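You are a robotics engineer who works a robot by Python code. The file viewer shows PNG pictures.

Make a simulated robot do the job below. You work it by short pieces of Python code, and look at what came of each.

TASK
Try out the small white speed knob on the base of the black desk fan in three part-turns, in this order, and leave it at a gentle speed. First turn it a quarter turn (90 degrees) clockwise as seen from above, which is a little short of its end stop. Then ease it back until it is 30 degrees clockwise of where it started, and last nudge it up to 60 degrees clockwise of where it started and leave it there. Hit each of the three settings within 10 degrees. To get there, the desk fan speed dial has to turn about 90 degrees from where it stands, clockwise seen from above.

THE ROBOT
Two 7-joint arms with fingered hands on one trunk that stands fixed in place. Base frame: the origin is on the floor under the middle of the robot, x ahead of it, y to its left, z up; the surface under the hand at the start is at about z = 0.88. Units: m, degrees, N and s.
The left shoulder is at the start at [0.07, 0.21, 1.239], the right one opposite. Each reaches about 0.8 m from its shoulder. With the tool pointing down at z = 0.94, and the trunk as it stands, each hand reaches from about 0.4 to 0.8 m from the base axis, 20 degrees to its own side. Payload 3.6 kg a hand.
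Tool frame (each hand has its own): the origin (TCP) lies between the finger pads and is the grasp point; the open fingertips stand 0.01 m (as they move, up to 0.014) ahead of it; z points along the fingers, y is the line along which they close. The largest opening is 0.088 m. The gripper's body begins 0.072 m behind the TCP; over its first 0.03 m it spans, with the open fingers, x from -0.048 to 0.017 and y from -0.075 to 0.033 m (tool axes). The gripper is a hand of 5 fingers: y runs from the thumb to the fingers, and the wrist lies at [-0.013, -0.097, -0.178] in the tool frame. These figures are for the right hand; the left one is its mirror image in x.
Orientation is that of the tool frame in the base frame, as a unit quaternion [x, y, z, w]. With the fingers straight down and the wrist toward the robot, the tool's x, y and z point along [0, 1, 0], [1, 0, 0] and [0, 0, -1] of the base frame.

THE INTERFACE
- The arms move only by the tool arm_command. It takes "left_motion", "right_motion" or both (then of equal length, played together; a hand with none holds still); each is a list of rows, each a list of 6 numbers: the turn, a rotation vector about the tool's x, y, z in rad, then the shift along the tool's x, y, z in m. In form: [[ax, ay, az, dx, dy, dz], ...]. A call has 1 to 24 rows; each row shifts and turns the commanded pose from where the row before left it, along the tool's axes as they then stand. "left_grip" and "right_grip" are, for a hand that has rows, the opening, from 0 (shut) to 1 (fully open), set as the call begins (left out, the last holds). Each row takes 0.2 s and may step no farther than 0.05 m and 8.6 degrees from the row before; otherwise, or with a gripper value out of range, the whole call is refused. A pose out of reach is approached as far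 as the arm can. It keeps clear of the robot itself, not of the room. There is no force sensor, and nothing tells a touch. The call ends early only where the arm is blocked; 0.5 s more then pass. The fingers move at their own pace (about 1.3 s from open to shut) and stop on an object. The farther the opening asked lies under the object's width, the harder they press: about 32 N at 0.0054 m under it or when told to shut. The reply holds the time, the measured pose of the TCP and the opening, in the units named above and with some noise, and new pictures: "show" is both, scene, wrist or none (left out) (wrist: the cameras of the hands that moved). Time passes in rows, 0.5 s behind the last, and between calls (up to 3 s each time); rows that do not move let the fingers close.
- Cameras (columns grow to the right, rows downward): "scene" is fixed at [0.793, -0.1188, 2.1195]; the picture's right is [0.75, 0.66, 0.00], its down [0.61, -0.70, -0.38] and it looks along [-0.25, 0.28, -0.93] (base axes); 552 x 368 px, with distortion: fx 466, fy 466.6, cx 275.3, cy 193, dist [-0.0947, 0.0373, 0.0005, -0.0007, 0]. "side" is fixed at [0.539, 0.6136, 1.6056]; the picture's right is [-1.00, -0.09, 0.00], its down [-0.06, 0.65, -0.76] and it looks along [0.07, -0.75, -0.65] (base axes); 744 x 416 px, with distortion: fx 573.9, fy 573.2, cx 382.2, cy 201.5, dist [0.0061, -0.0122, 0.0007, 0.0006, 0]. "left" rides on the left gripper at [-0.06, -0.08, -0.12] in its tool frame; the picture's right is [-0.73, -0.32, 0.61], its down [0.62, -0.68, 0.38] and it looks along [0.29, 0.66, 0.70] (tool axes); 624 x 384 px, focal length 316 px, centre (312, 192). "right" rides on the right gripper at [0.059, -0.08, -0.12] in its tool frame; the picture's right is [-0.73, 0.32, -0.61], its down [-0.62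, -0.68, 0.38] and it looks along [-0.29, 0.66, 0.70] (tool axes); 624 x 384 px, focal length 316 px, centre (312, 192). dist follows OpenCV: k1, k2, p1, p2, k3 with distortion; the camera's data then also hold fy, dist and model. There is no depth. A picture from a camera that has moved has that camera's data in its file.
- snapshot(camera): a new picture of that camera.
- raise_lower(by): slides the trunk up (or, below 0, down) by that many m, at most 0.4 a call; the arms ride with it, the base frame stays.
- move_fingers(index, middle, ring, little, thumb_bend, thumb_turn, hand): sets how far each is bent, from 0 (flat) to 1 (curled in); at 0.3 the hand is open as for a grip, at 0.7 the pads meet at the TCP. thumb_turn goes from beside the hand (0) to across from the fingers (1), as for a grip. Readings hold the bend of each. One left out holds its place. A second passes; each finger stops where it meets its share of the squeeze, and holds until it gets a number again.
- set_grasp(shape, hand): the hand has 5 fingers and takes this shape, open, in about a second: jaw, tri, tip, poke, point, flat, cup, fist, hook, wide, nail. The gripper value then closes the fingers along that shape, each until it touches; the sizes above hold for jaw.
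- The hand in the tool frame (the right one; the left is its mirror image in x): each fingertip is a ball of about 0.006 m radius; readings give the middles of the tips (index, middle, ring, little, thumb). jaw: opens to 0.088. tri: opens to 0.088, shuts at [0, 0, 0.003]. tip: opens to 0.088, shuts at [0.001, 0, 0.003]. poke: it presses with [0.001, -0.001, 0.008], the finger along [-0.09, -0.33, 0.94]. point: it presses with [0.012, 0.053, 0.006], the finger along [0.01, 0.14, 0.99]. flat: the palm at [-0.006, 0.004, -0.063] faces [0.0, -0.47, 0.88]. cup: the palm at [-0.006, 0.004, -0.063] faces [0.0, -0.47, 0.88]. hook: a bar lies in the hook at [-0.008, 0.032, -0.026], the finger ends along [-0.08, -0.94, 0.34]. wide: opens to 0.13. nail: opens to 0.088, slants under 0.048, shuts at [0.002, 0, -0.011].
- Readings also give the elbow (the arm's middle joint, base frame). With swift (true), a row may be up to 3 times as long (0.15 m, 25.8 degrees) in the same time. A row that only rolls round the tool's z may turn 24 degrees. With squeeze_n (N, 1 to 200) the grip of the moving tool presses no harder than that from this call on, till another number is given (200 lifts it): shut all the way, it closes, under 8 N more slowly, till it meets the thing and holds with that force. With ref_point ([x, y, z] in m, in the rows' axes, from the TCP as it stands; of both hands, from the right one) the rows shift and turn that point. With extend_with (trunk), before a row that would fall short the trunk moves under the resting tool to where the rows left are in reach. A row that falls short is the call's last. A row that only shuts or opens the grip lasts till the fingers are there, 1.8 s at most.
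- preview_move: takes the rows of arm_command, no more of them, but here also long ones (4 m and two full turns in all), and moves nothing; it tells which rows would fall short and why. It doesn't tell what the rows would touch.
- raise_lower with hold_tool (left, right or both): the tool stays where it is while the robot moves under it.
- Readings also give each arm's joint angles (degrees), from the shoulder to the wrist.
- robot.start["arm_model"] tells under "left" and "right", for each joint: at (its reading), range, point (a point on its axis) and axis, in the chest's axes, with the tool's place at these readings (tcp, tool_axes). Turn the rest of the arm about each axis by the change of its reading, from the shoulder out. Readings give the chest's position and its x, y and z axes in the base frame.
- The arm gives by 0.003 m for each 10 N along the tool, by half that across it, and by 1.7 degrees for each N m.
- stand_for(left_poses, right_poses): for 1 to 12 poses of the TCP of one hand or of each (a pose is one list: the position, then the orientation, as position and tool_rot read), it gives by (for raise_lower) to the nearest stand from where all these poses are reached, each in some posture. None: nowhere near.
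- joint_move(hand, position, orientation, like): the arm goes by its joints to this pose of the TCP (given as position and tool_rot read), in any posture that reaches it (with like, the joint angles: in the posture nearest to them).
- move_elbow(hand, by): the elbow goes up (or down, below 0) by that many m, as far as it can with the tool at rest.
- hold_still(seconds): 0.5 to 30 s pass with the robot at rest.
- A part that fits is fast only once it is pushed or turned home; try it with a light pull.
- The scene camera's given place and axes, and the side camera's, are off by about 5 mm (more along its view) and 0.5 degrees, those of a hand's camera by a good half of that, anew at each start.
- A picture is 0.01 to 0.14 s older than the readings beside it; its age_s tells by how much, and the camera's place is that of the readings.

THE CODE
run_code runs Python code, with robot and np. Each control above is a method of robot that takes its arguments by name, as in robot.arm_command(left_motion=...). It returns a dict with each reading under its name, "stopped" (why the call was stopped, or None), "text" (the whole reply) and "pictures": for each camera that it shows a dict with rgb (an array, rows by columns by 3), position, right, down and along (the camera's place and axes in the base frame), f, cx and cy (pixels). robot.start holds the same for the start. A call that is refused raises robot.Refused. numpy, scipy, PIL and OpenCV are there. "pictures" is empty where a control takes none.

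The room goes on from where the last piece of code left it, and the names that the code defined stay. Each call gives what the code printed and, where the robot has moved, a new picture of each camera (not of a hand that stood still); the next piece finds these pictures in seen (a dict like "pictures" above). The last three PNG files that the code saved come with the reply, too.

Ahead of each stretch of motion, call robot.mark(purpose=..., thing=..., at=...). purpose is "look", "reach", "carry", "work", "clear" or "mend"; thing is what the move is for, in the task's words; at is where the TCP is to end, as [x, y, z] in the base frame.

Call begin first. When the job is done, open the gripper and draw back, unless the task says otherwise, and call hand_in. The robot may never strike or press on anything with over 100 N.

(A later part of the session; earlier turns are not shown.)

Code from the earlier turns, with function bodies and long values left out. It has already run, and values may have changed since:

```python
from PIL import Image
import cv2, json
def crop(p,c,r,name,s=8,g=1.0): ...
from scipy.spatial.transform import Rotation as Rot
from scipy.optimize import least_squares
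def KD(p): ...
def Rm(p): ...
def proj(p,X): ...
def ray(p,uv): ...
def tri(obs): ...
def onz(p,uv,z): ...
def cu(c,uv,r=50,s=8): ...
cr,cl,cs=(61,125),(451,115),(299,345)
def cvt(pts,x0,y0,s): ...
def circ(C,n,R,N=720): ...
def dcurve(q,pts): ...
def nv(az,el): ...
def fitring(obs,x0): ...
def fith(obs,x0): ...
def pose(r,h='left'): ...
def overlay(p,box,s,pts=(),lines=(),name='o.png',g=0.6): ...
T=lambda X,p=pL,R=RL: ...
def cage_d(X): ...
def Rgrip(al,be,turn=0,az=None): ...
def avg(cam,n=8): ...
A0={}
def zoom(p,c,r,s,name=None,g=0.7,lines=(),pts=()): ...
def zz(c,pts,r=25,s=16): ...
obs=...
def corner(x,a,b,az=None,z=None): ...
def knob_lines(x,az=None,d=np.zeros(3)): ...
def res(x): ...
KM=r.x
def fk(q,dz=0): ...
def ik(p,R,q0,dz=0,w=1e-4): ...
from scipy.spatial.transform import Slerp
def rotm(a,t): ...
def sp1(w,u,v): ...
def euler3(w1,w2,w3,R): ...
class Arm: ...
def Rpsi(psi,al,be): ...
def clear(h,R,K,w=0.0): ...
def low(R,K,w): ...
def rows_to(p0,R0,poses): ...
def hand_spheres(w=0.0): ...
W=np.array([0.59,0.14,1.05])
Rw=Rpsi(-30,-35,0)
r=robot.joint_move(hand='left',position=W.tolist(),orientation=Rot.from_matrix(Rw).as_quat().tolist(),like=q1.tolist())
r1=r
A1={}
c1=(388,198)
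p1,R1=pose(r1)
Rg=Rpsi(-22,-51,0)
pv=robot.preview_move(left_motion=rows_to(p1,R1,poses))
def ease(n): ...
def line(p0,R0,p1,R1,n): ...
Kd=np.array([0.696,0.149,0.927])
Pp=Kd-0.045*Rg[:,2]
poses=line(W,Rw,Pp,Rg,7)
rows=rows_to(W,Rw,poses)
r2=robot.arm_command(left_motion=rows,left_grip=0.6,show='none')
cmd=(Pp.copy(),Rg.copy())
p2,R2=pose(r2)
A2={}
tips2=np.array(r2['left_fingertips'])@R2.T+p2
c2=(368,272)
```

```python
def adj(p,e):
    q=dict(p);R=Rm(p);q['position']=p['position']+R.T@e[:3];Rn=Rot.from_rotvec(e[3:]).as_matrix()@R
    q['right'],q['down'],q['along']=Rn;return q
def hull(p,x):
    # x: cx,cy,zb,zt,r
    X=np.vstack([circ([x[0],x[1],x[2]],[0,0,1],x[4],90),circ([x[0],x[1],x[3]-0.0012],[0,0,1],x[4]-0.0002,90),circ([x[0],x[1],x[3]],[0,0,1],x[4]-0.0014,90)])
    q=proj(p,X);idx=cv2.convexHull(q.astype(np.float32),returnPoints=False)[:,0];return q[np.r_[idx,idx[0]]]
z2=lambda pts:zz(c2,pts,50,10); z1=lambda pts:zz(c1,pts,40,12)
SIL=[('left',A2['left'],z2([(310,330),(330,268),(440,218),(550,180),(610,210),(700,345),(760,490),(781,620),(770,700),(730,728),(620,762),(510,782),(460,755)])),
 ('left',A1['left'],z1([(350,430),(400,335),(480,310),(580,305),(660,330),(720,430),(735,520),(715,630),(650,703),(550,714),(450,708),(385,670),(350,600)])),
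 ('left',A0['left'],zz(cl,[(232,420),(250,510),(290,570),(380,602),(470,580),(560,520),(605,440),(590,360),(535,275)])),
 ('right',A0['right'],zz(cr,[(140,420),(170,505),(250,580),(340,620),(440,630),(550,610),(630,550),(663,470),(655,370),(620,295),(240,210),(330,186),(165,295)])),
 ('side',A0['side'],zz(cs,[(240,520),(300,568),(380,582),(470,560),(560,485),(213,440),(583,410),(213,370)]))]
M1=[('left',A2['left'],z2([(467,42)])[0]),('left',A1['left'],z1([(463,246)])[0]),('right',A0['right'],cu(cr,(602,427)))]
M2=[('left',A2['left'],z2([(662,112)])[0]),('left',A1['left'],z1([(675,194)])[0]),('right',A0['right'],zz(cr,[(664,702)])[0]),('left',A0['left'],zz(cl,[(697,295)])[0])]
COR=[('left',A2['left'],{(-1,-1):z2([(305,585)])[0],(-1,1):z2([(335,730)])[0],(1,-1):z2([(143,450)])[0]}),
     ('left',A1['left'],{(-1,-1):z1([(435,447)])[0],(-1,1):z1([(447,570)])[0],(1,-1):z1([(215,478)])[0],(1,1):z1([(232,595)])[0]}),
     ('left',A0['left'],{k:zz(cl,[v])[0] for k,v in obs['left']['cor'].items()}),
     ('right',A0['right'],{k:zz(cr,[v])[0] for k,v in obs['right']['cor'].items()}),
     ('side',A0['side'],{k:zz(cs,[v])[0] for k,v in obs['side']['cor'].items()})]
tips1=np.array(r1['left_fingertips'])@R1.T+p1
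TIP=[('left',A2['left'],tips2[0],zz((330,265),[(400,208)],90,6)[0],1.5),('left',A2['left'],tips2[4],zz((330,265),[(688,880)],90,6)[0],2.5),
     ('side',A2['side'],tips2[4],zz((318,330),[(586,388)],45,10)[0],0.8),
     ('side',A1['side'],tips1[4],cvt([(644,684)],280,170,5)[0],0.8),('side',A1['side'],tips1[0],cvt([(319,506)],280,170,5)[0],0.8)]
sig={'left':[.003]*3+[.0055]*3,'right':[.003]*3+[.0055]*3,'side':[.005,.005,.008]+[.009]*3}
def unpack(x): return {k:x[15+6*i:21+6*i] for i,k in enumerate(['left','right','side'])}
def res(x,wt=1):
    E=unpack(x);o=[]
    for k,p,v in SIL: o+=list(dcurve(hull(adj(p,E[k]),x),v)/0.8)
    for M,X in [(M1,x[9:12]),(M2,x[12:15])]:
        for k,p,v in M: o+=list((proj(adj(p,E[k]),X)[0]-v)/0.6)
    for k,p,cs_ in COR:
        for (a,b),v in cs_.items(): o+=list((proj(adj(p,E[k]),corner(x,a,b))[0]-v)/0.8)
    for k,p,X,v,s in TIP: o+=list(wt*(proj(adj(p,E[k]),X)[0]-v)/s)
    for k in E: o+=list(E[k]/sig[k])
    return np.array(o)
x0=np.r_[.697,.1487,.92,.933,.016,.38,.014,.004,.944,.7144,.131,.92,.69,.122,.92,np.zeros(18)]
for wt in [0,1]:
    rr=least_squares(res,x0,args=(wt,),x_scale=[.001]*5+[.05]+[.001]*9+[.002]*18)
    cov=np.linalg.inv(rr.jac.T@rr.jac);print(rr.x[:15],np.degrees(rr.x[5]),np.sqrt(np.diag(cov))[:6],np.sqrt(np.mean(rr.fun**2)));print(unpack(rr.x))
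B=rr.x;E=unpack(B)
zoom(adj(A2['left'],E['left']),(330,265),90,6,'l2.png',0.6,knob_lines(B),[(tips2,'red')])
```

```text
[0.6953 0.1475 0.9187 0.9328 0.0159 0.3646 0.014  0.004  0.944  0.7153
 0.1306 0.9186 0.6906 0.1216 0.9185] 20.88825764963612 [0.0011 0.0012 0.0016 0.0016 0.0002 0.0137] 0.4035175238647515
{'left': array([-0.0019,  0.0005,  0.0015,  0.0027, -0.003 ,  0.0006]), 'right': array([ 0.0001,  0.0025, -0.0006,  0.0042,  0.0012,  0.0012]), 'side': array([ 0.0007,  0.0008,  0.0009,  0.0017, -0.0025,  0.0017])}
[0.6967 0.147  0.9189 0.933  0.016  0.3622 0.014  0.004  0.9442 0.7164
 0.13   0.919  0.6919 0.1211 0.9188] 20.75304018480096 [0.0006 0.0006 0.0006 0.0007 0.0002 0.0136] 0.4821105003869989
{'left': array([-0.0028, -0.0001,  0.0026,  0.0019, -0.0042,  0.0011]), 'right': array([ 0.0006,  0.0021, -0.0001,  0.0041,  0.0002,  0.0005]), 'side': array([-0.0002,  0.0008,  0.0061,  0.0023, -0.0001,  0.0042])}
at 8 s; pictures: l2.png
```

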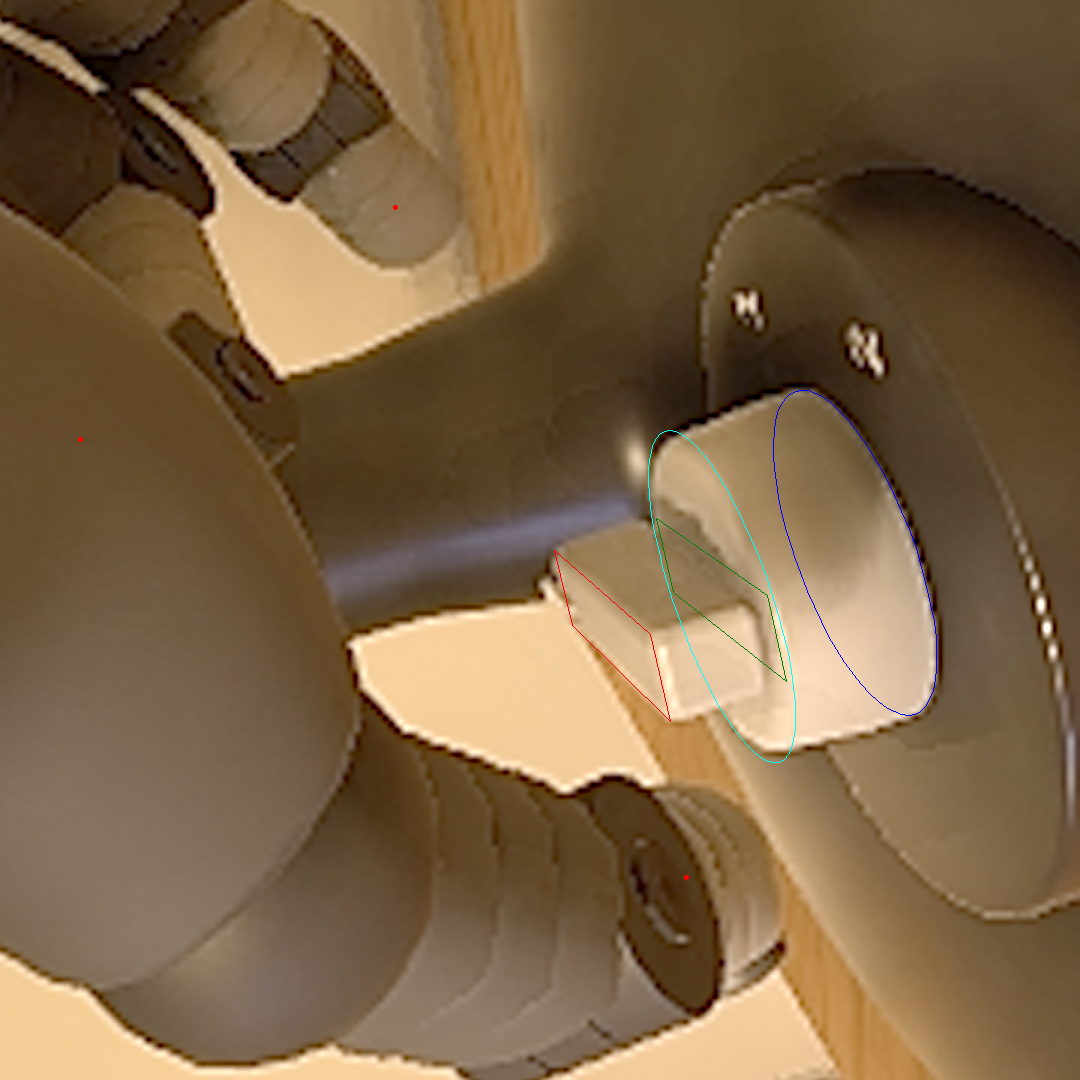

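```python
KC=np.array([0.6964,0.1471,0.9274])
Pg=KC-0.003*Rg[:,2]
print([ (t,round(clear('left',Rpsi(-22-t,-51,0),Pg,.012)[0],3),round(low(Rpsi(-22-t,-51,0),Pg,.012)[0],3)) for t in [0,15,30,60,90,95]])
robot.mark(purpose='reach',thing='white speed knob of the desk fan',at=Pg.tolist())
r3=robot.arm_command(left_motion=rows_to(*cmd,line(*cmd,Pg,Rg,5)),show='none');cmd=(Pg.copy(),Rg.copy())
p3,R3=pose(r3);print(r3['stopped'],p3-Pg,np.degrees(Rot.from_matrix(R3@Rg.T).as_rotvec()))
if r3['stopped'] is None and np.linalg.norm(p3-Pg)<0.002:
    r3=robot.arm_command(left_motion=[[0]*6],left_grip=0.0,squeeze_n=20,show='none');print(r3['text'])
    p3,R3=pose(r3);tips3=np.array(r3['left_fingertips'])@R3.T+p3;print(tips3[[0,4]],tips3[[0,4]].mean(0))
    A3={}
    for c in ['left','right','side']: A3[c],_=avg(c,4)
    zoom(adj(A3['left'],E['left']),(335,265),65,8,'l.png',0.6,knob_lines(B),[(tips3,'red')])
    zoom(adj(A3['side'],E['side']),(305,340),40,10,'s.png',0.6,knob_lines(B),[(tips3,'red')])
    zoom(adj(A3['right'],E['right']),(61,125),50,8,'r.png',0.6,knob_lines(B),[(tips3,'red')])
```

```text
[(0, np.float64(0.016), np.float64(0.019)), (15, np.float64(0.022), np.float64(0.021)), (30, np.float64(0.027), np.float64(0.018)), (60, np.float64(0.035), np.float64(0.071)), (90, np.float64(0.018), np.float64(0.093)), (95, np.float64(0.013), np.float64(0.096))]
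None [-0.0013  0.0012 -0.0004] [-0.0074  0.211  -0.2112]
time_s: 11.8
left_position: [0.6988, 0.1489, 0.9331]
left_tool_rot: [0.744, 0.51, 0.363, -0.232]
left_opening: 0.0278
left_shape: tip
left_bend: [0.59, 0.98, 0.98, 1.0, 0.61, 1.0]
left_fingertips: [[-0.0131, 0.018, 0.0018], [0.0067, -0.0032, -0.0468], [0.021, -0.006, -0.0517], [0.0302, -0.0075, -0.0566], [-0.0023, -0.0179, 0.0026]]
left_joint angles: [83.1, 11.8, -117.2, 63.5, 27.6, -64.6, 47.1]
left_elbow: [0.3709, 0.2481, 1.1907]
right_position: [0.5634, -0.0764, 1.2401]
right_tool_rot: [0.708, 0.706, -0.001, 0.0]
right_opening: 0.0875
right_shape: jaw
right_bend: [0.3, 0.3, 0.3, 0.3, 0.3, 0.97]
right_fingertips: [[0.0046, 0.0491, 0.0016], [-0.009, 0.0491, 0.003], [-0.0235, 0.0493, 0.0003], [-0.0358, 0.0483, -0.0154], [0.0005, -0.0503, 0.0009]]
right_joint angles: [135.0, 25.7, -118.1, 94.8, -84.4, 65.1, -113.9]
right_elbow: [0.2838, -0.3207, 1.4345]
left joints allow a turn about the tool's z of: [60.0, -50.0]
trunk travel left (down, up): [-0.775, 0.165]
chest position: [0.0045, 0.0001, 1.2404]
chest axes: [[1.0, 0.0003, -0.003], [-0.0003, 1.0, -0.0006], [0.003, 0.0006, 1.0]]
[[0.7132 0.1358 0.9222]
 [0.6825 0.1561 0.9292]] [0.6979 0.1459 0.9257]
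at 12 s; pictures: scene, left, side, l.png, s.png, r.png
```

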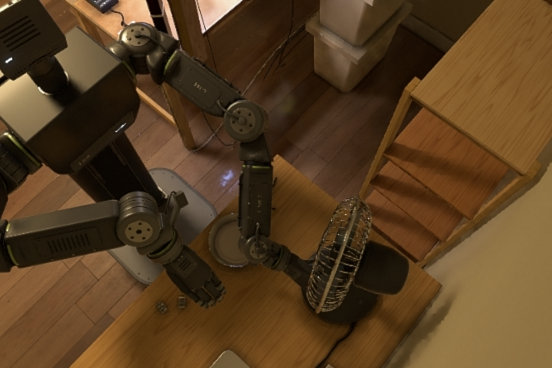

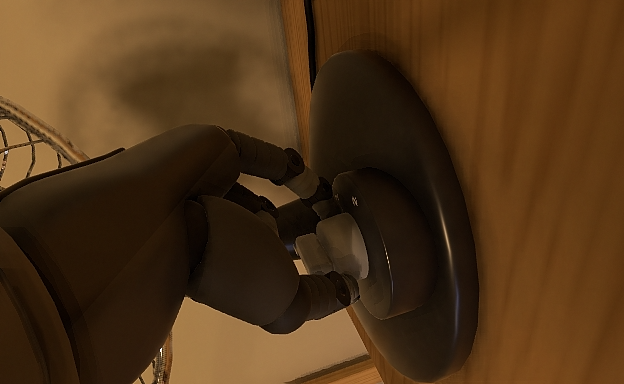

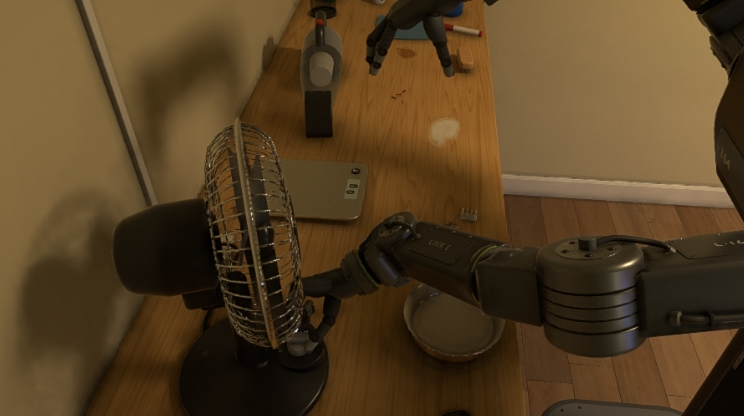

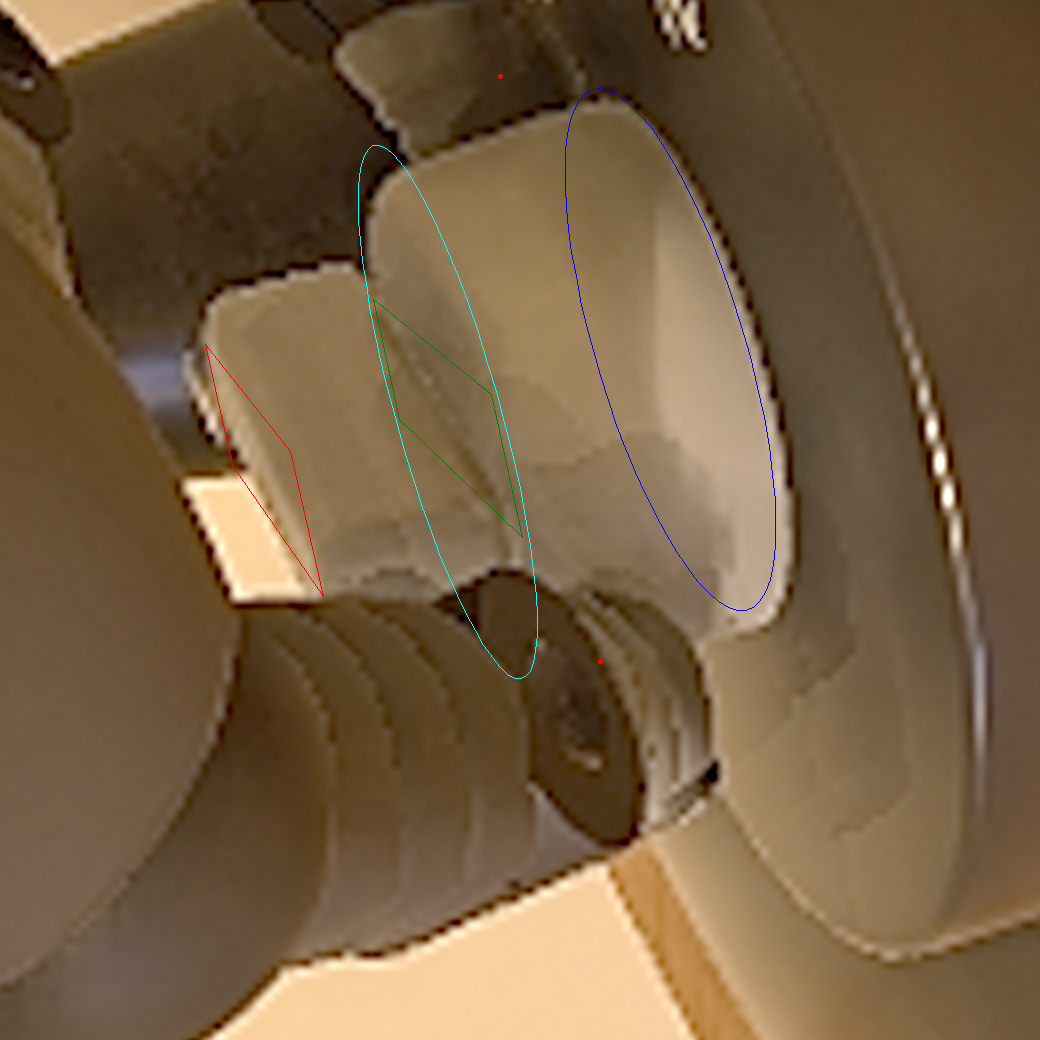

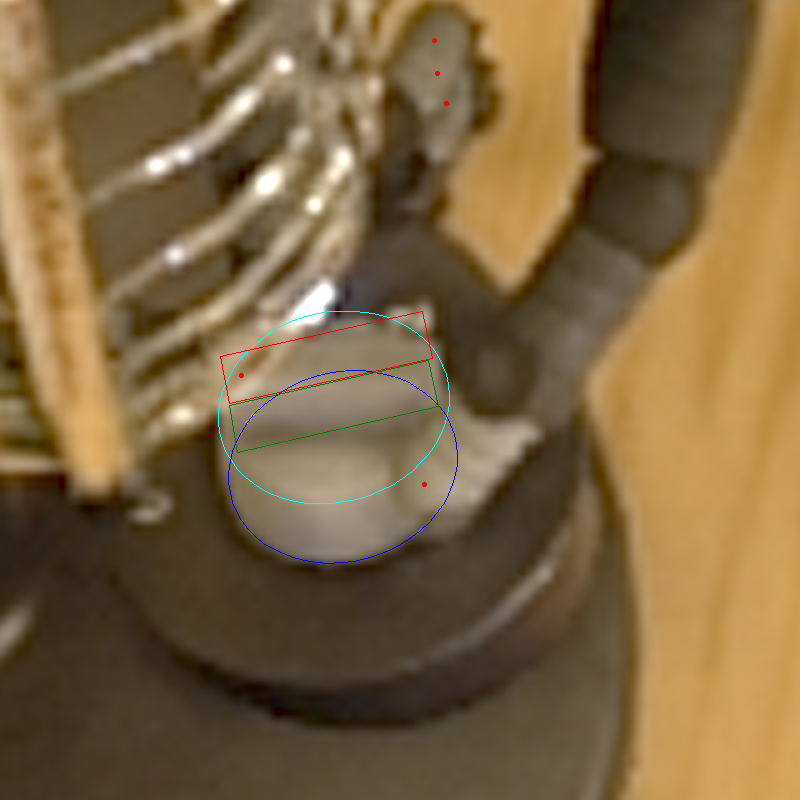

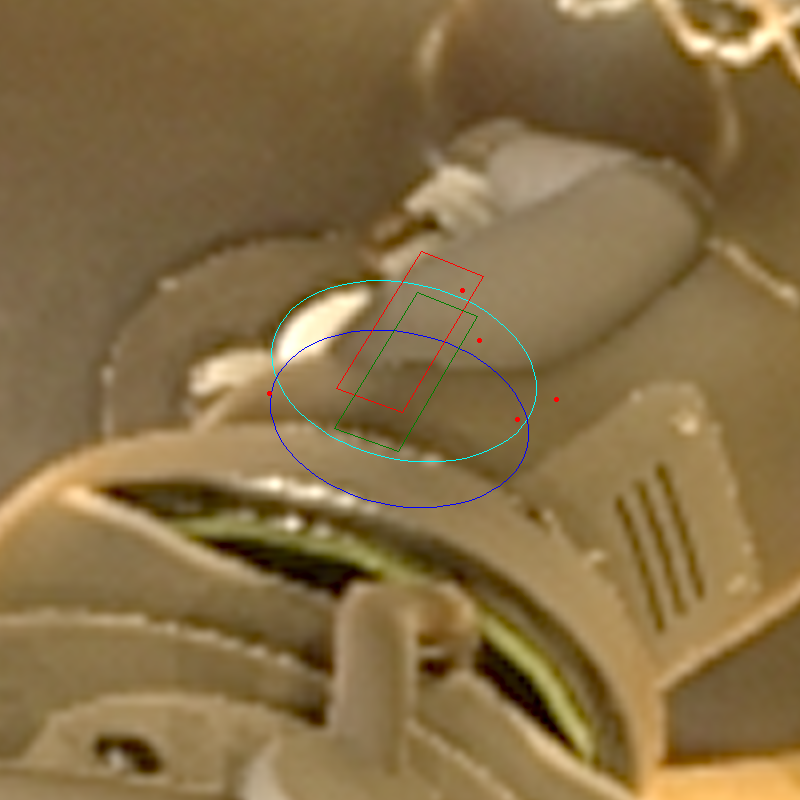

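```python
print('pose dev',p3-Pg,np.degrees(Rot.from_matrix(R3@Rg.T).as_rotvec()),'tool',Rg.T@(p3-Pg))
A3['left'],_=avg('left',10)
c3=(330,250)
zoom(A3['left'],c3,45,12,'l.png',0.8)
ims=[]
for da in [0,10,20]:
    ims.append(np.array(zoom(adj(A3['left'],E['left']),c3,40,7,None,0.8,knob_lines(B,B[5]-np.radians(da)))))
Image.fromarray(np.hstack(ims)).save('fit.png')
A3['side'],_=avg('side',10)
zoom(A3['side'],cs,25,16,'s.png',0.8)
```

```text
pose dev [0.0033 0.004  0.0038] [-0.4953 -1.3488  0.1748] tool [0.006  0.0016 0.0014]
at 12 s; pictures: l.png, fit.png, s.png
```

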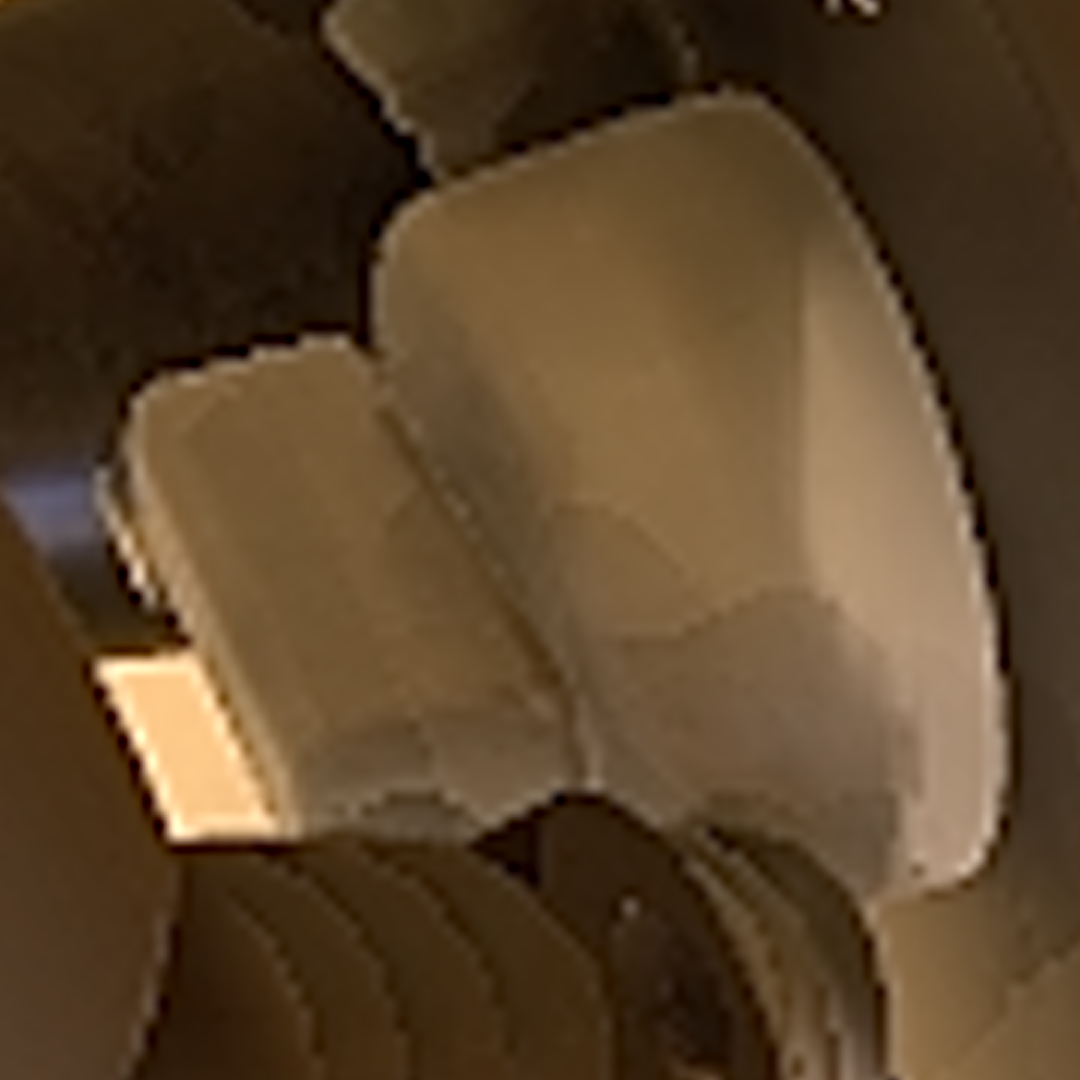

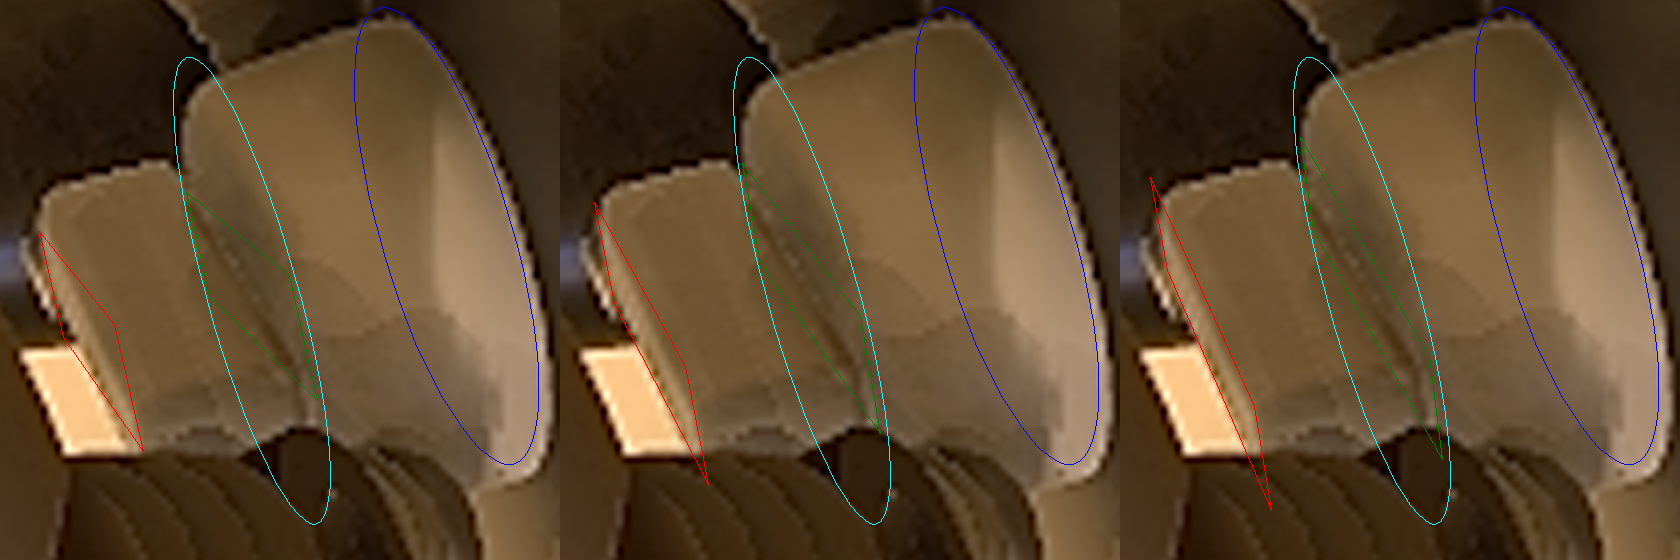

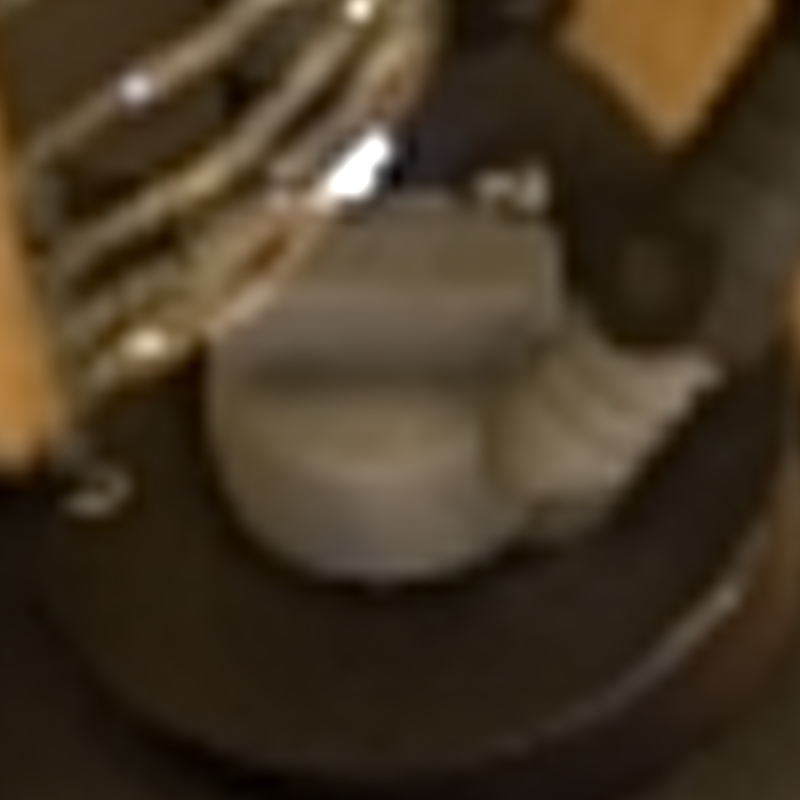

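```python
robot.mark(purpose='work',thing='white speed knob of the desk fan',at=Pg.tolist())
def report(r):
    p,R=pose(r);t=np.array(r['left_fingertips'])@R.T+p
    print('stopped',r['stopped'],'t',r['time_s'],'open',r['left_opening'],'bend',r['left_bend'])
    print('dev tool',cmd[1].T@(p-cmd[0]),'rot',np.degrees(Rot.from_matrix(R@cmd[1].T).as_rotvec()))
    print('tips tool',r['left_fingertips'][0],r['left_fingertips'][4]);d=t[0]-t[4]
    print('tips world',t[0],t[4],'mid',t[[0,4]].mean(0),'line az %.1f'%np.degrees(np.arctan2(d[1],d[0])),'hand psi %.1f'%np.degrees(np.arctan2(R[1,1],R[0,1])))
    print('joints',r['left_joint angles'],'elbow',r['left_elbow'])
    return p,R,t
r4=robot.arm_command(left_motion=[[0]*6]*2,left_grip=0.0,squeeze_n=8,show='none');p4,R4,t4=report(r4)
A4={c:avg(c,5)[0] for c in ['left','side']}
zoom(A4['left'],c3,45,12,'l.png',0.8);zoom(A4['side'],cs,25,16,'s.png',0.8)
```

```text
stopped None t 12.8 open 0.0254 bend [0.55, 1.0, 1.0, 1.0, 0.6, 1.0]
dev tool [-0.0003 -0.0012  0.0018] rot [-0.0207  0.1425 -0.0677]
tips tool [0.0001, 0.0215, 0.0039] [-0.0006, -0.0152, 0.0017]
tips world [0.716  0.1413 0.9255] [0.6812 0.1531 0.9264] mid [0.6986 0.1472 0.9259] line az -18.7 hand psi -22.1
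joints [82.9, 11.5, -117.2, 63.3, 28.9, -64.6, 45.7] elbow [0.3724, 0.2474, 1.1896]
at 13 s; pictures: scene, left, side, l.png, s.png
```

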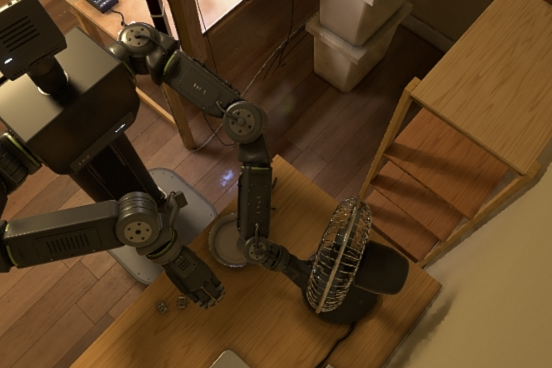

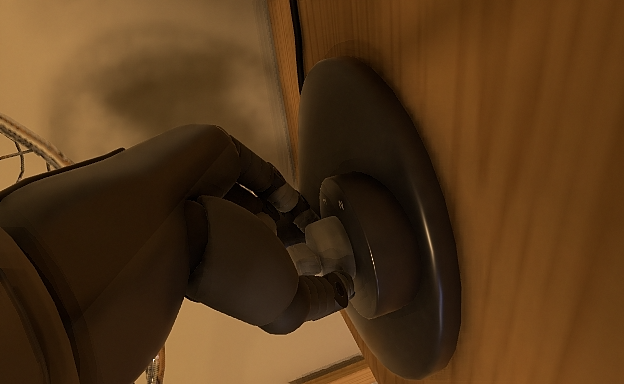

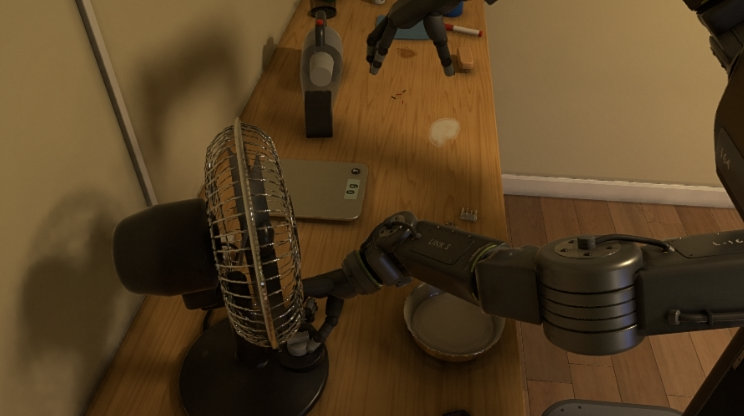

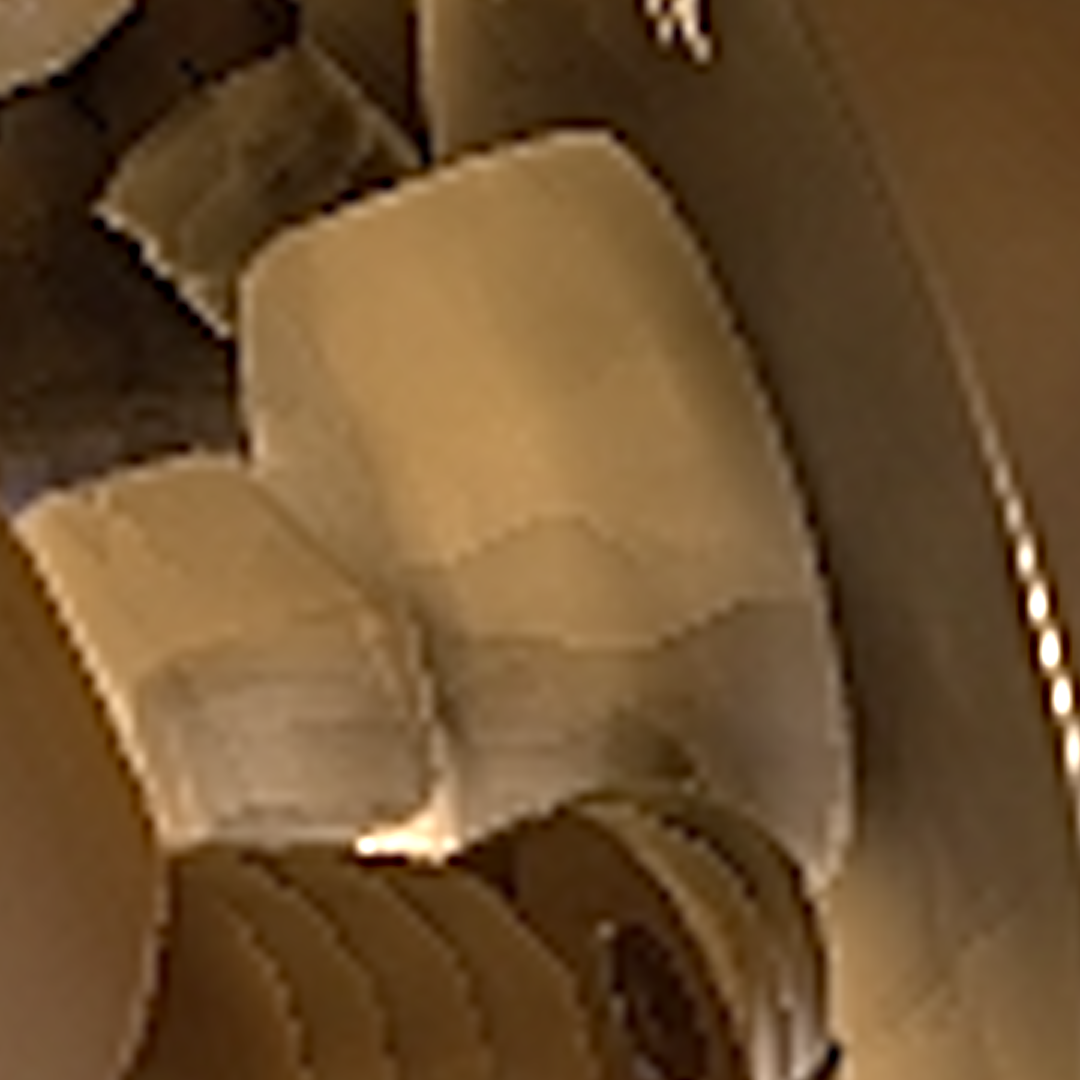

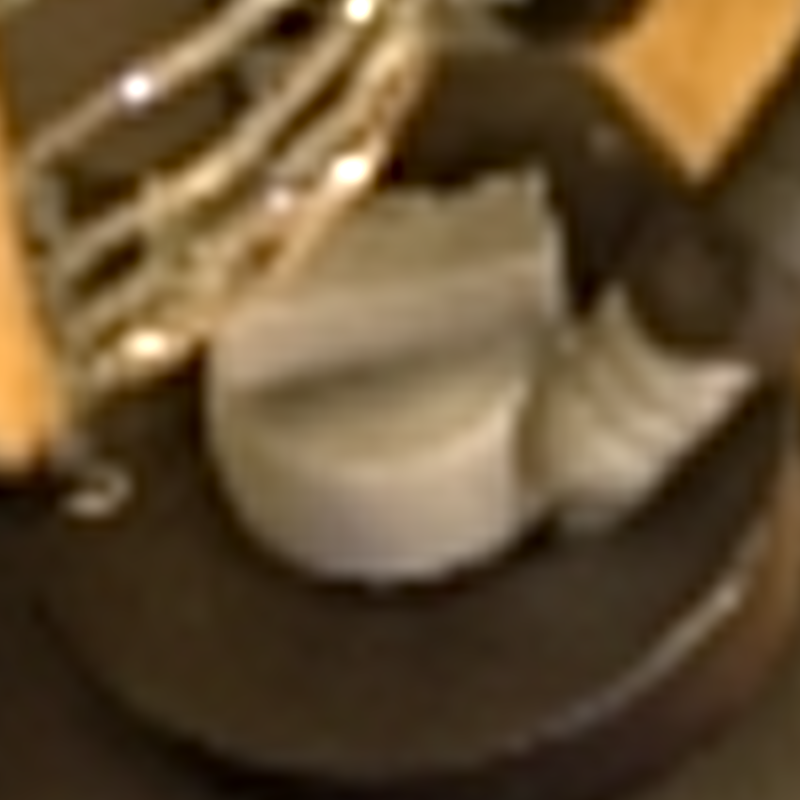

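```python
AX=np.array([0.6974,0.1470,0.0]);G0=(cmd[0].copy(),cmd[1].copy());cur=0.0
def at_turn(t):
    Rz=Rot.from_euler('z',-t,degrees=True).as_matrix();return AX+Rz@(G0[0]-AX)+[0,0,0.001*min(1,t/20)],Rz@G0[1]
def turn_to(t,n,go=True):
    global cmd,cur
    poses=[at_turn(cur+(t-cur)*s) for s in ease(n)];rows=rows_to(*cmd,poses)
    pv=robot.preview_move(left_motion=rows)['text'];print(pv.split('\n')[0])
    if not pv.startswith('every row'): return None
    robot.mark(purpose='work',thing='white speed knob of the desk fan',at=poses[-1][0].tolist())
    r=robot.arm_command(left_motion=rows,show='none');cmd=poses[-1];cur=t;return r
def look(ang,name='l.png'):
    A={c:avg(c,5)[0] for c in ['left','side','right']}
    pl=adj(A['left'],E['left']);c=proj(pl,[B[0],B[1],0.931])[0]
    a=np.array(zoom(pl,c,45,8,None,0.7));b=np.array(zoom(pl,c,45,8,None,0.7,knob_lines(B,B[5]-np.radians(ang))))
    Image.fromarray(np.hstack([a,b])).save('l.png')
    ims=[]
    for k,c_ in [('side',cs),('right',cr)]:
        ims.append(np.vstack([np.array(zoom(A[k],c_,25,10,None,0.7)),np.array(zoom(adj(A[k],E[k]),c_,25,10,None,0.7,knob_lines(B,B[5]-np.radians(ang))))]))
    Image.fromarray(np.hstack(ims)).save('s.png');return A
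zoom(adj(A4['left'],E['left']),(322,255),45,8,'before.png',0.7,knob_lines(B,B[5]))
r5=turn_to(90,16)
if r5: p5,R5,t5=report(r5);A5=look(90)
```

```text
every row is in reach
stopped None t 16.6 open 0.0238 bend [0.56, 1.0, 1.0, 1.0, 0.61, 1.0]
dev tool [-0.0002 -0.0027  0.0005] rot [-0.0034  0.2195  0.1357]
tips tool [-0.0002, 0.0209, 0.003] [-0.0001, -0.017, 0.0035]
tips world [0.6909 0.1311 0.9278] [0.7054 0.1661 0.9275] mid [0.6981 0.1486 0.9276] line az -112.5 hand psi -111.9
joints [77.5, 28.7, -108.0, 44.8, -9.3, 44.6, 20.5] elbow [0.3457, 0.3344, 1.1714]
at 19 s; pictures: scene, left, side, before.png, l.png, s.png
```

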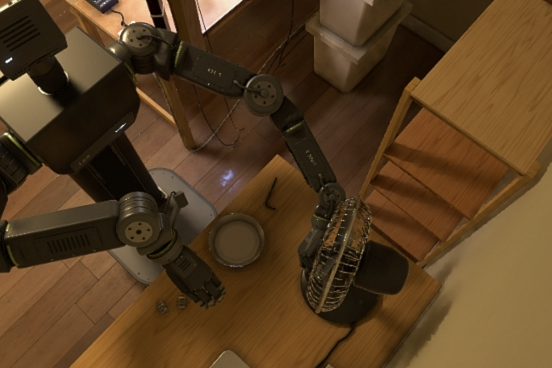

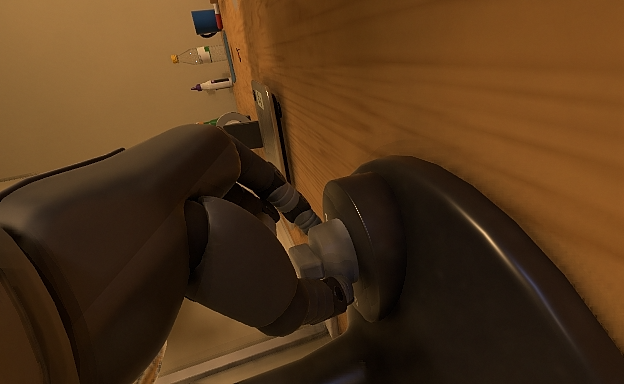

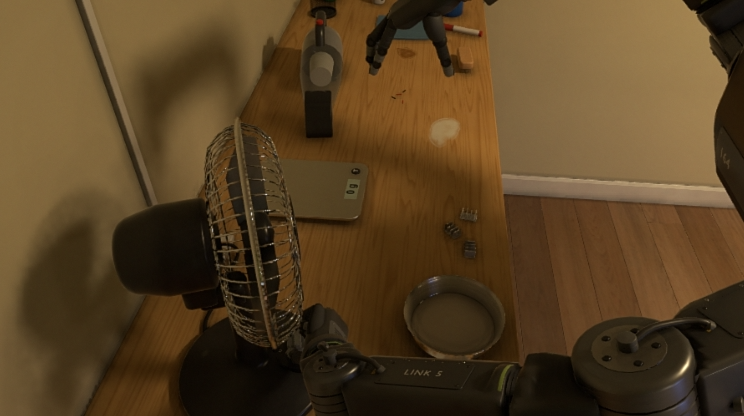

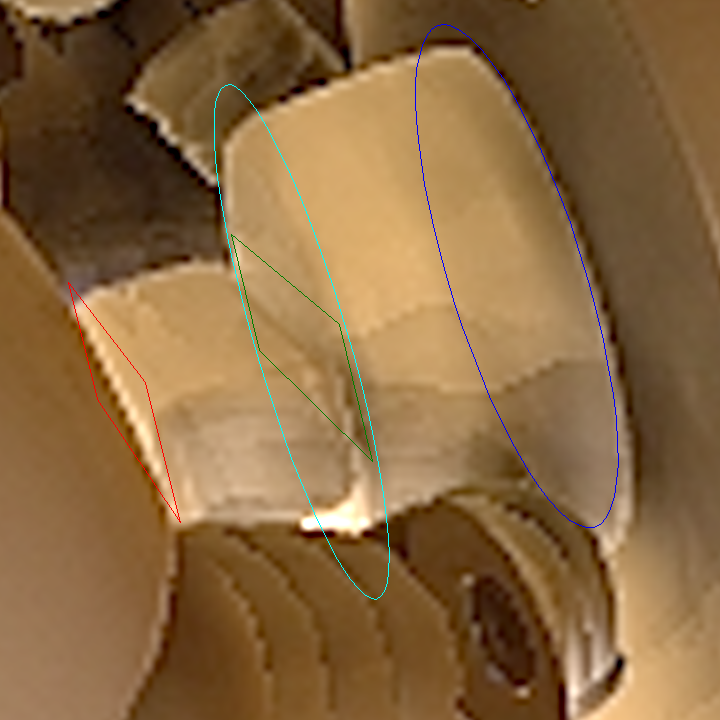

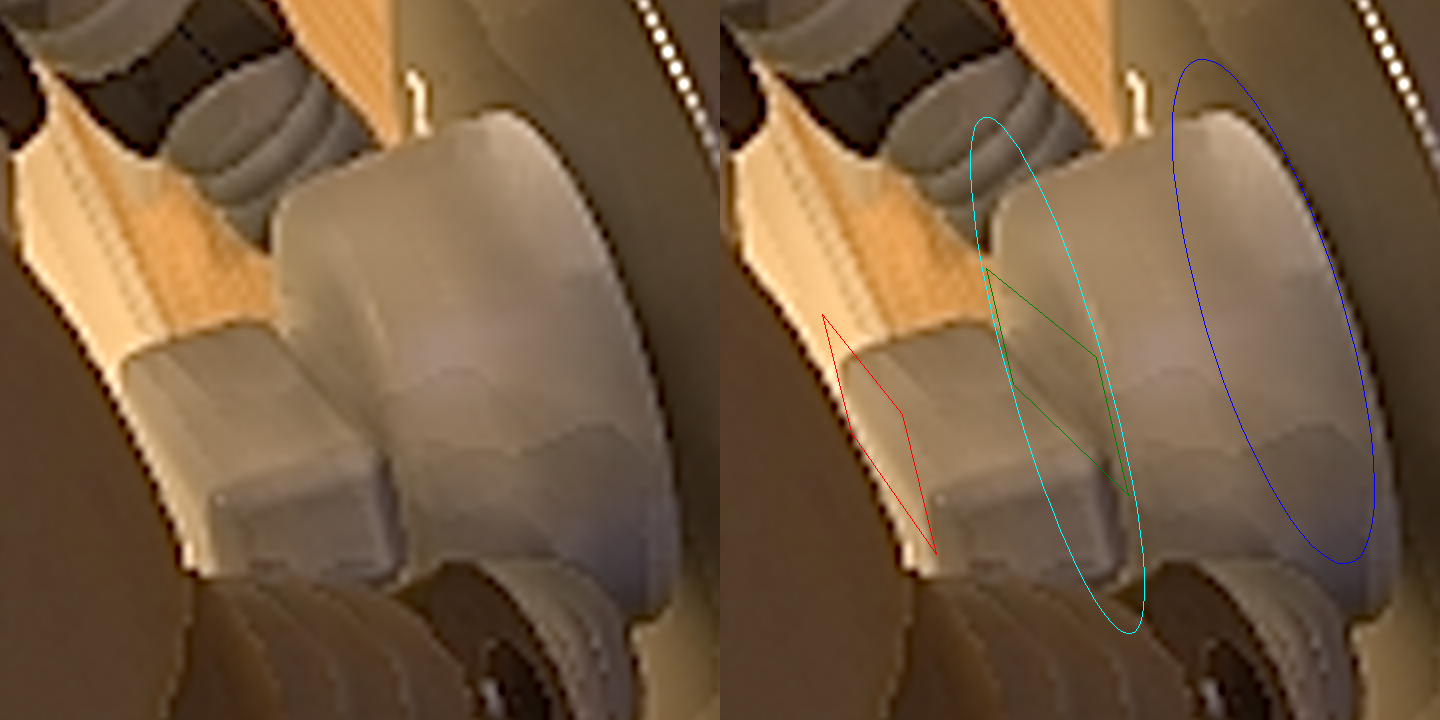

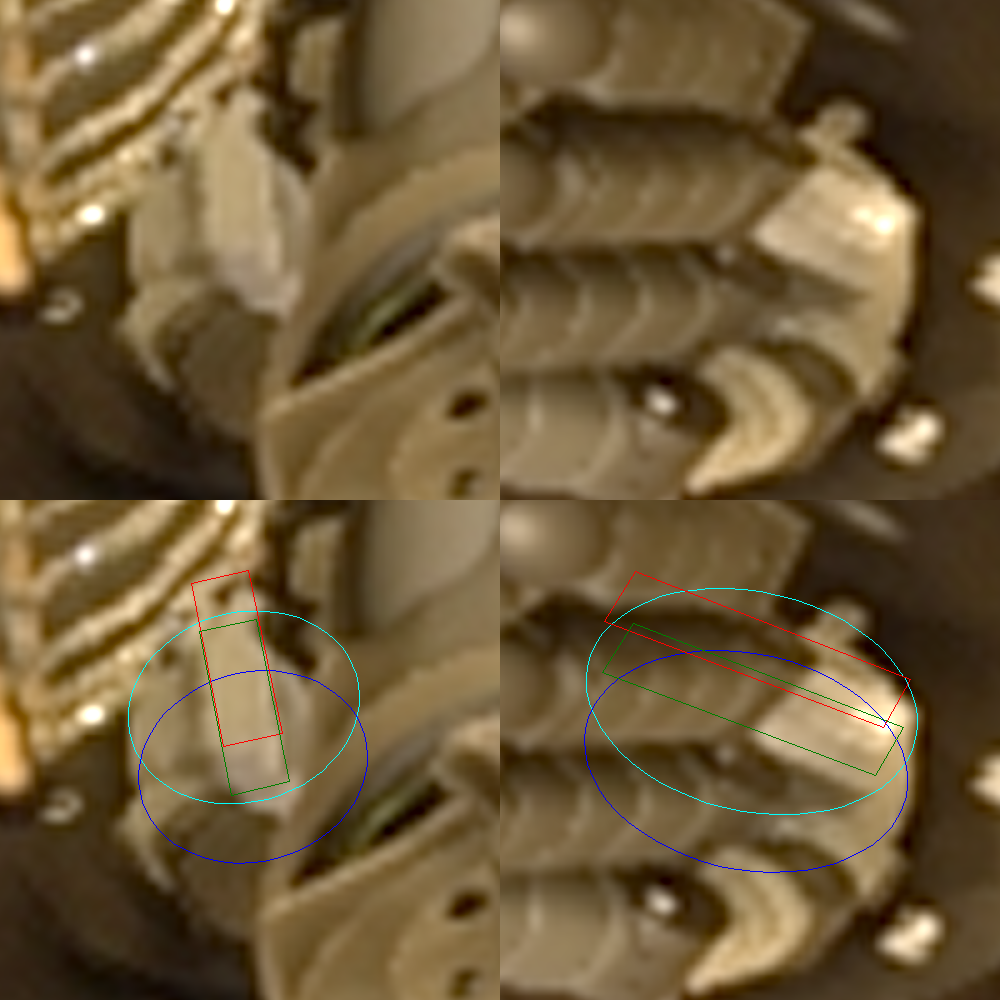

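```python
def fitang(p,c,r,s,sil,cors,a0):
    c=(int(round(c[0])),int(round(c[1])));pl=adj(p,E['left']);sil=zz(c,sil,r,s)
    def f(v):
        x=B.copy();x[0]+=v[0];x[1]+=v[1];x[2]+=v[2];x[3]+=v[2];x[8]+=v[2];x[5]=B[5]-np.radians(v[3]);x[6]=0.0137;x[7]=0.0038
        o=list(dcurve(hull(pl,x),sil))
        for (a,b,top),uv in cors.items(): o+=list(proj(pl,corner(x,a,b,None,None if top else x[3]))[0]-zz(c,[uv],r,s)[0])
        return np.r_[o,v[:3]/0.002]
    q=least_squares(f,[0,0,0,a0],x_scale=[.001,.001,.001,3]);return q.x,round(np.sqrt(np.mean(q.fun**2)),2)
print('pre-grasp (0)',fitang(A2['left'],c2,50,10,[(310,330),(330,268),(440,218),(550,180),(610,210),(700,345),(760,490),(781,620),(770,700),(730,728),(620,762),(510,782),(460,755)],{(-1,-1,1):(305,585),(-1,1,1):(335,730),(1,-1,1):(143,450),(-1,-1,0):(470,540),(-1,1,0):(497,675)},0))
print('gripped',fitang(A4['left'],c3,45,12,[(240,330),(260,250),(400,185),(580,130),(650,175),(760,385),(830,590),(853,770),(840,860)],{(-1,-1,1):(135,685),(-1,-1,0):(405,625),(1,-1,1):(10,512),(1,-1,0):(250,455)},0))
c5=proj(adj(A5['left'],E['left']),[B[0],B[1],0.931])[0]
print('turn 1',fitang(A5['left'],c5,45,8,[(273,260),(290,190),(400,143),(495,110),(550,155),(620,295),(668,460),(682,550),(660,612)],{(-1,-1,1):(210,495),(-1,-1,0):(385,450),(1,-1,1):(120,362),(1,-1,0):(275,322),(-1,1,0):(408,570)},90))
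# has the fan's base moved?
for k in ['side','right']:
    a=A1[k]['rgb'].mean(2).astype(np.float32);b=A5[k]['rgb'].mean(2).astype(np.float32)
    box=(slice(340,410),slice(172,240)) if k=='side' else (slice(105,178),slice(105,170))
    print(k,cv2.phaseCorrelate(a[box]/a[box].mean(),b[box]/b[box].mean(),cv2.createHanningWindow(a[box].shape[::-1],cv2.CV_32F)))
```

```text
pre-grasp (0) (array([0.0001, 0.0001, 0.0003, 0.7638]), np.float64(0.83))
gripped (array([-0.0024,  0.0003,  0.0005,  1.6514]), np.float64(0.74))
turn 1 (array([ 0.0027,  0.0026,  0.0002, 93.227 ]), np.float64(0.9))
side ((-0.032101696802477875, -0.20009772286353922), 0.6352726846565435)
right ((-0.10488058121162425, 0.5193106133137775), 0.9095260697823984)
at 19 s; pictures: none, as the robot has not moved
```

```python
r6=turn_to(29,12)
if r6: p6,R6,t6=report(r6);A6=look(30)
```

```text
every row is in reach
stopped None t 23.6 open 0.0262 bend [0.56, 1.0, 1.0, 1.0, 0.61, 1.0]
dev tool [-0.0002 -0.0019  0.0002] rot [-0.1213  0.3282  0.0884]
tips tool [-0.0002, 0.0209, 0.003] [0.0011, -0.0176, 0.0012]
tips world [0.7085 0.1328 0.9279] [0.6838 0.1623 0.9301] mid [0.6961 0.1475 0.929 ] line az -50.1 hand psi -50.9
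joints [88.5, 24.3, -124.3, 78.3, 14.1, -39.9, 44.7] elbow [0.3596, 0.316, 1.2187]
at 26 s; pictures: scene, left, side, l.png, s.png
```

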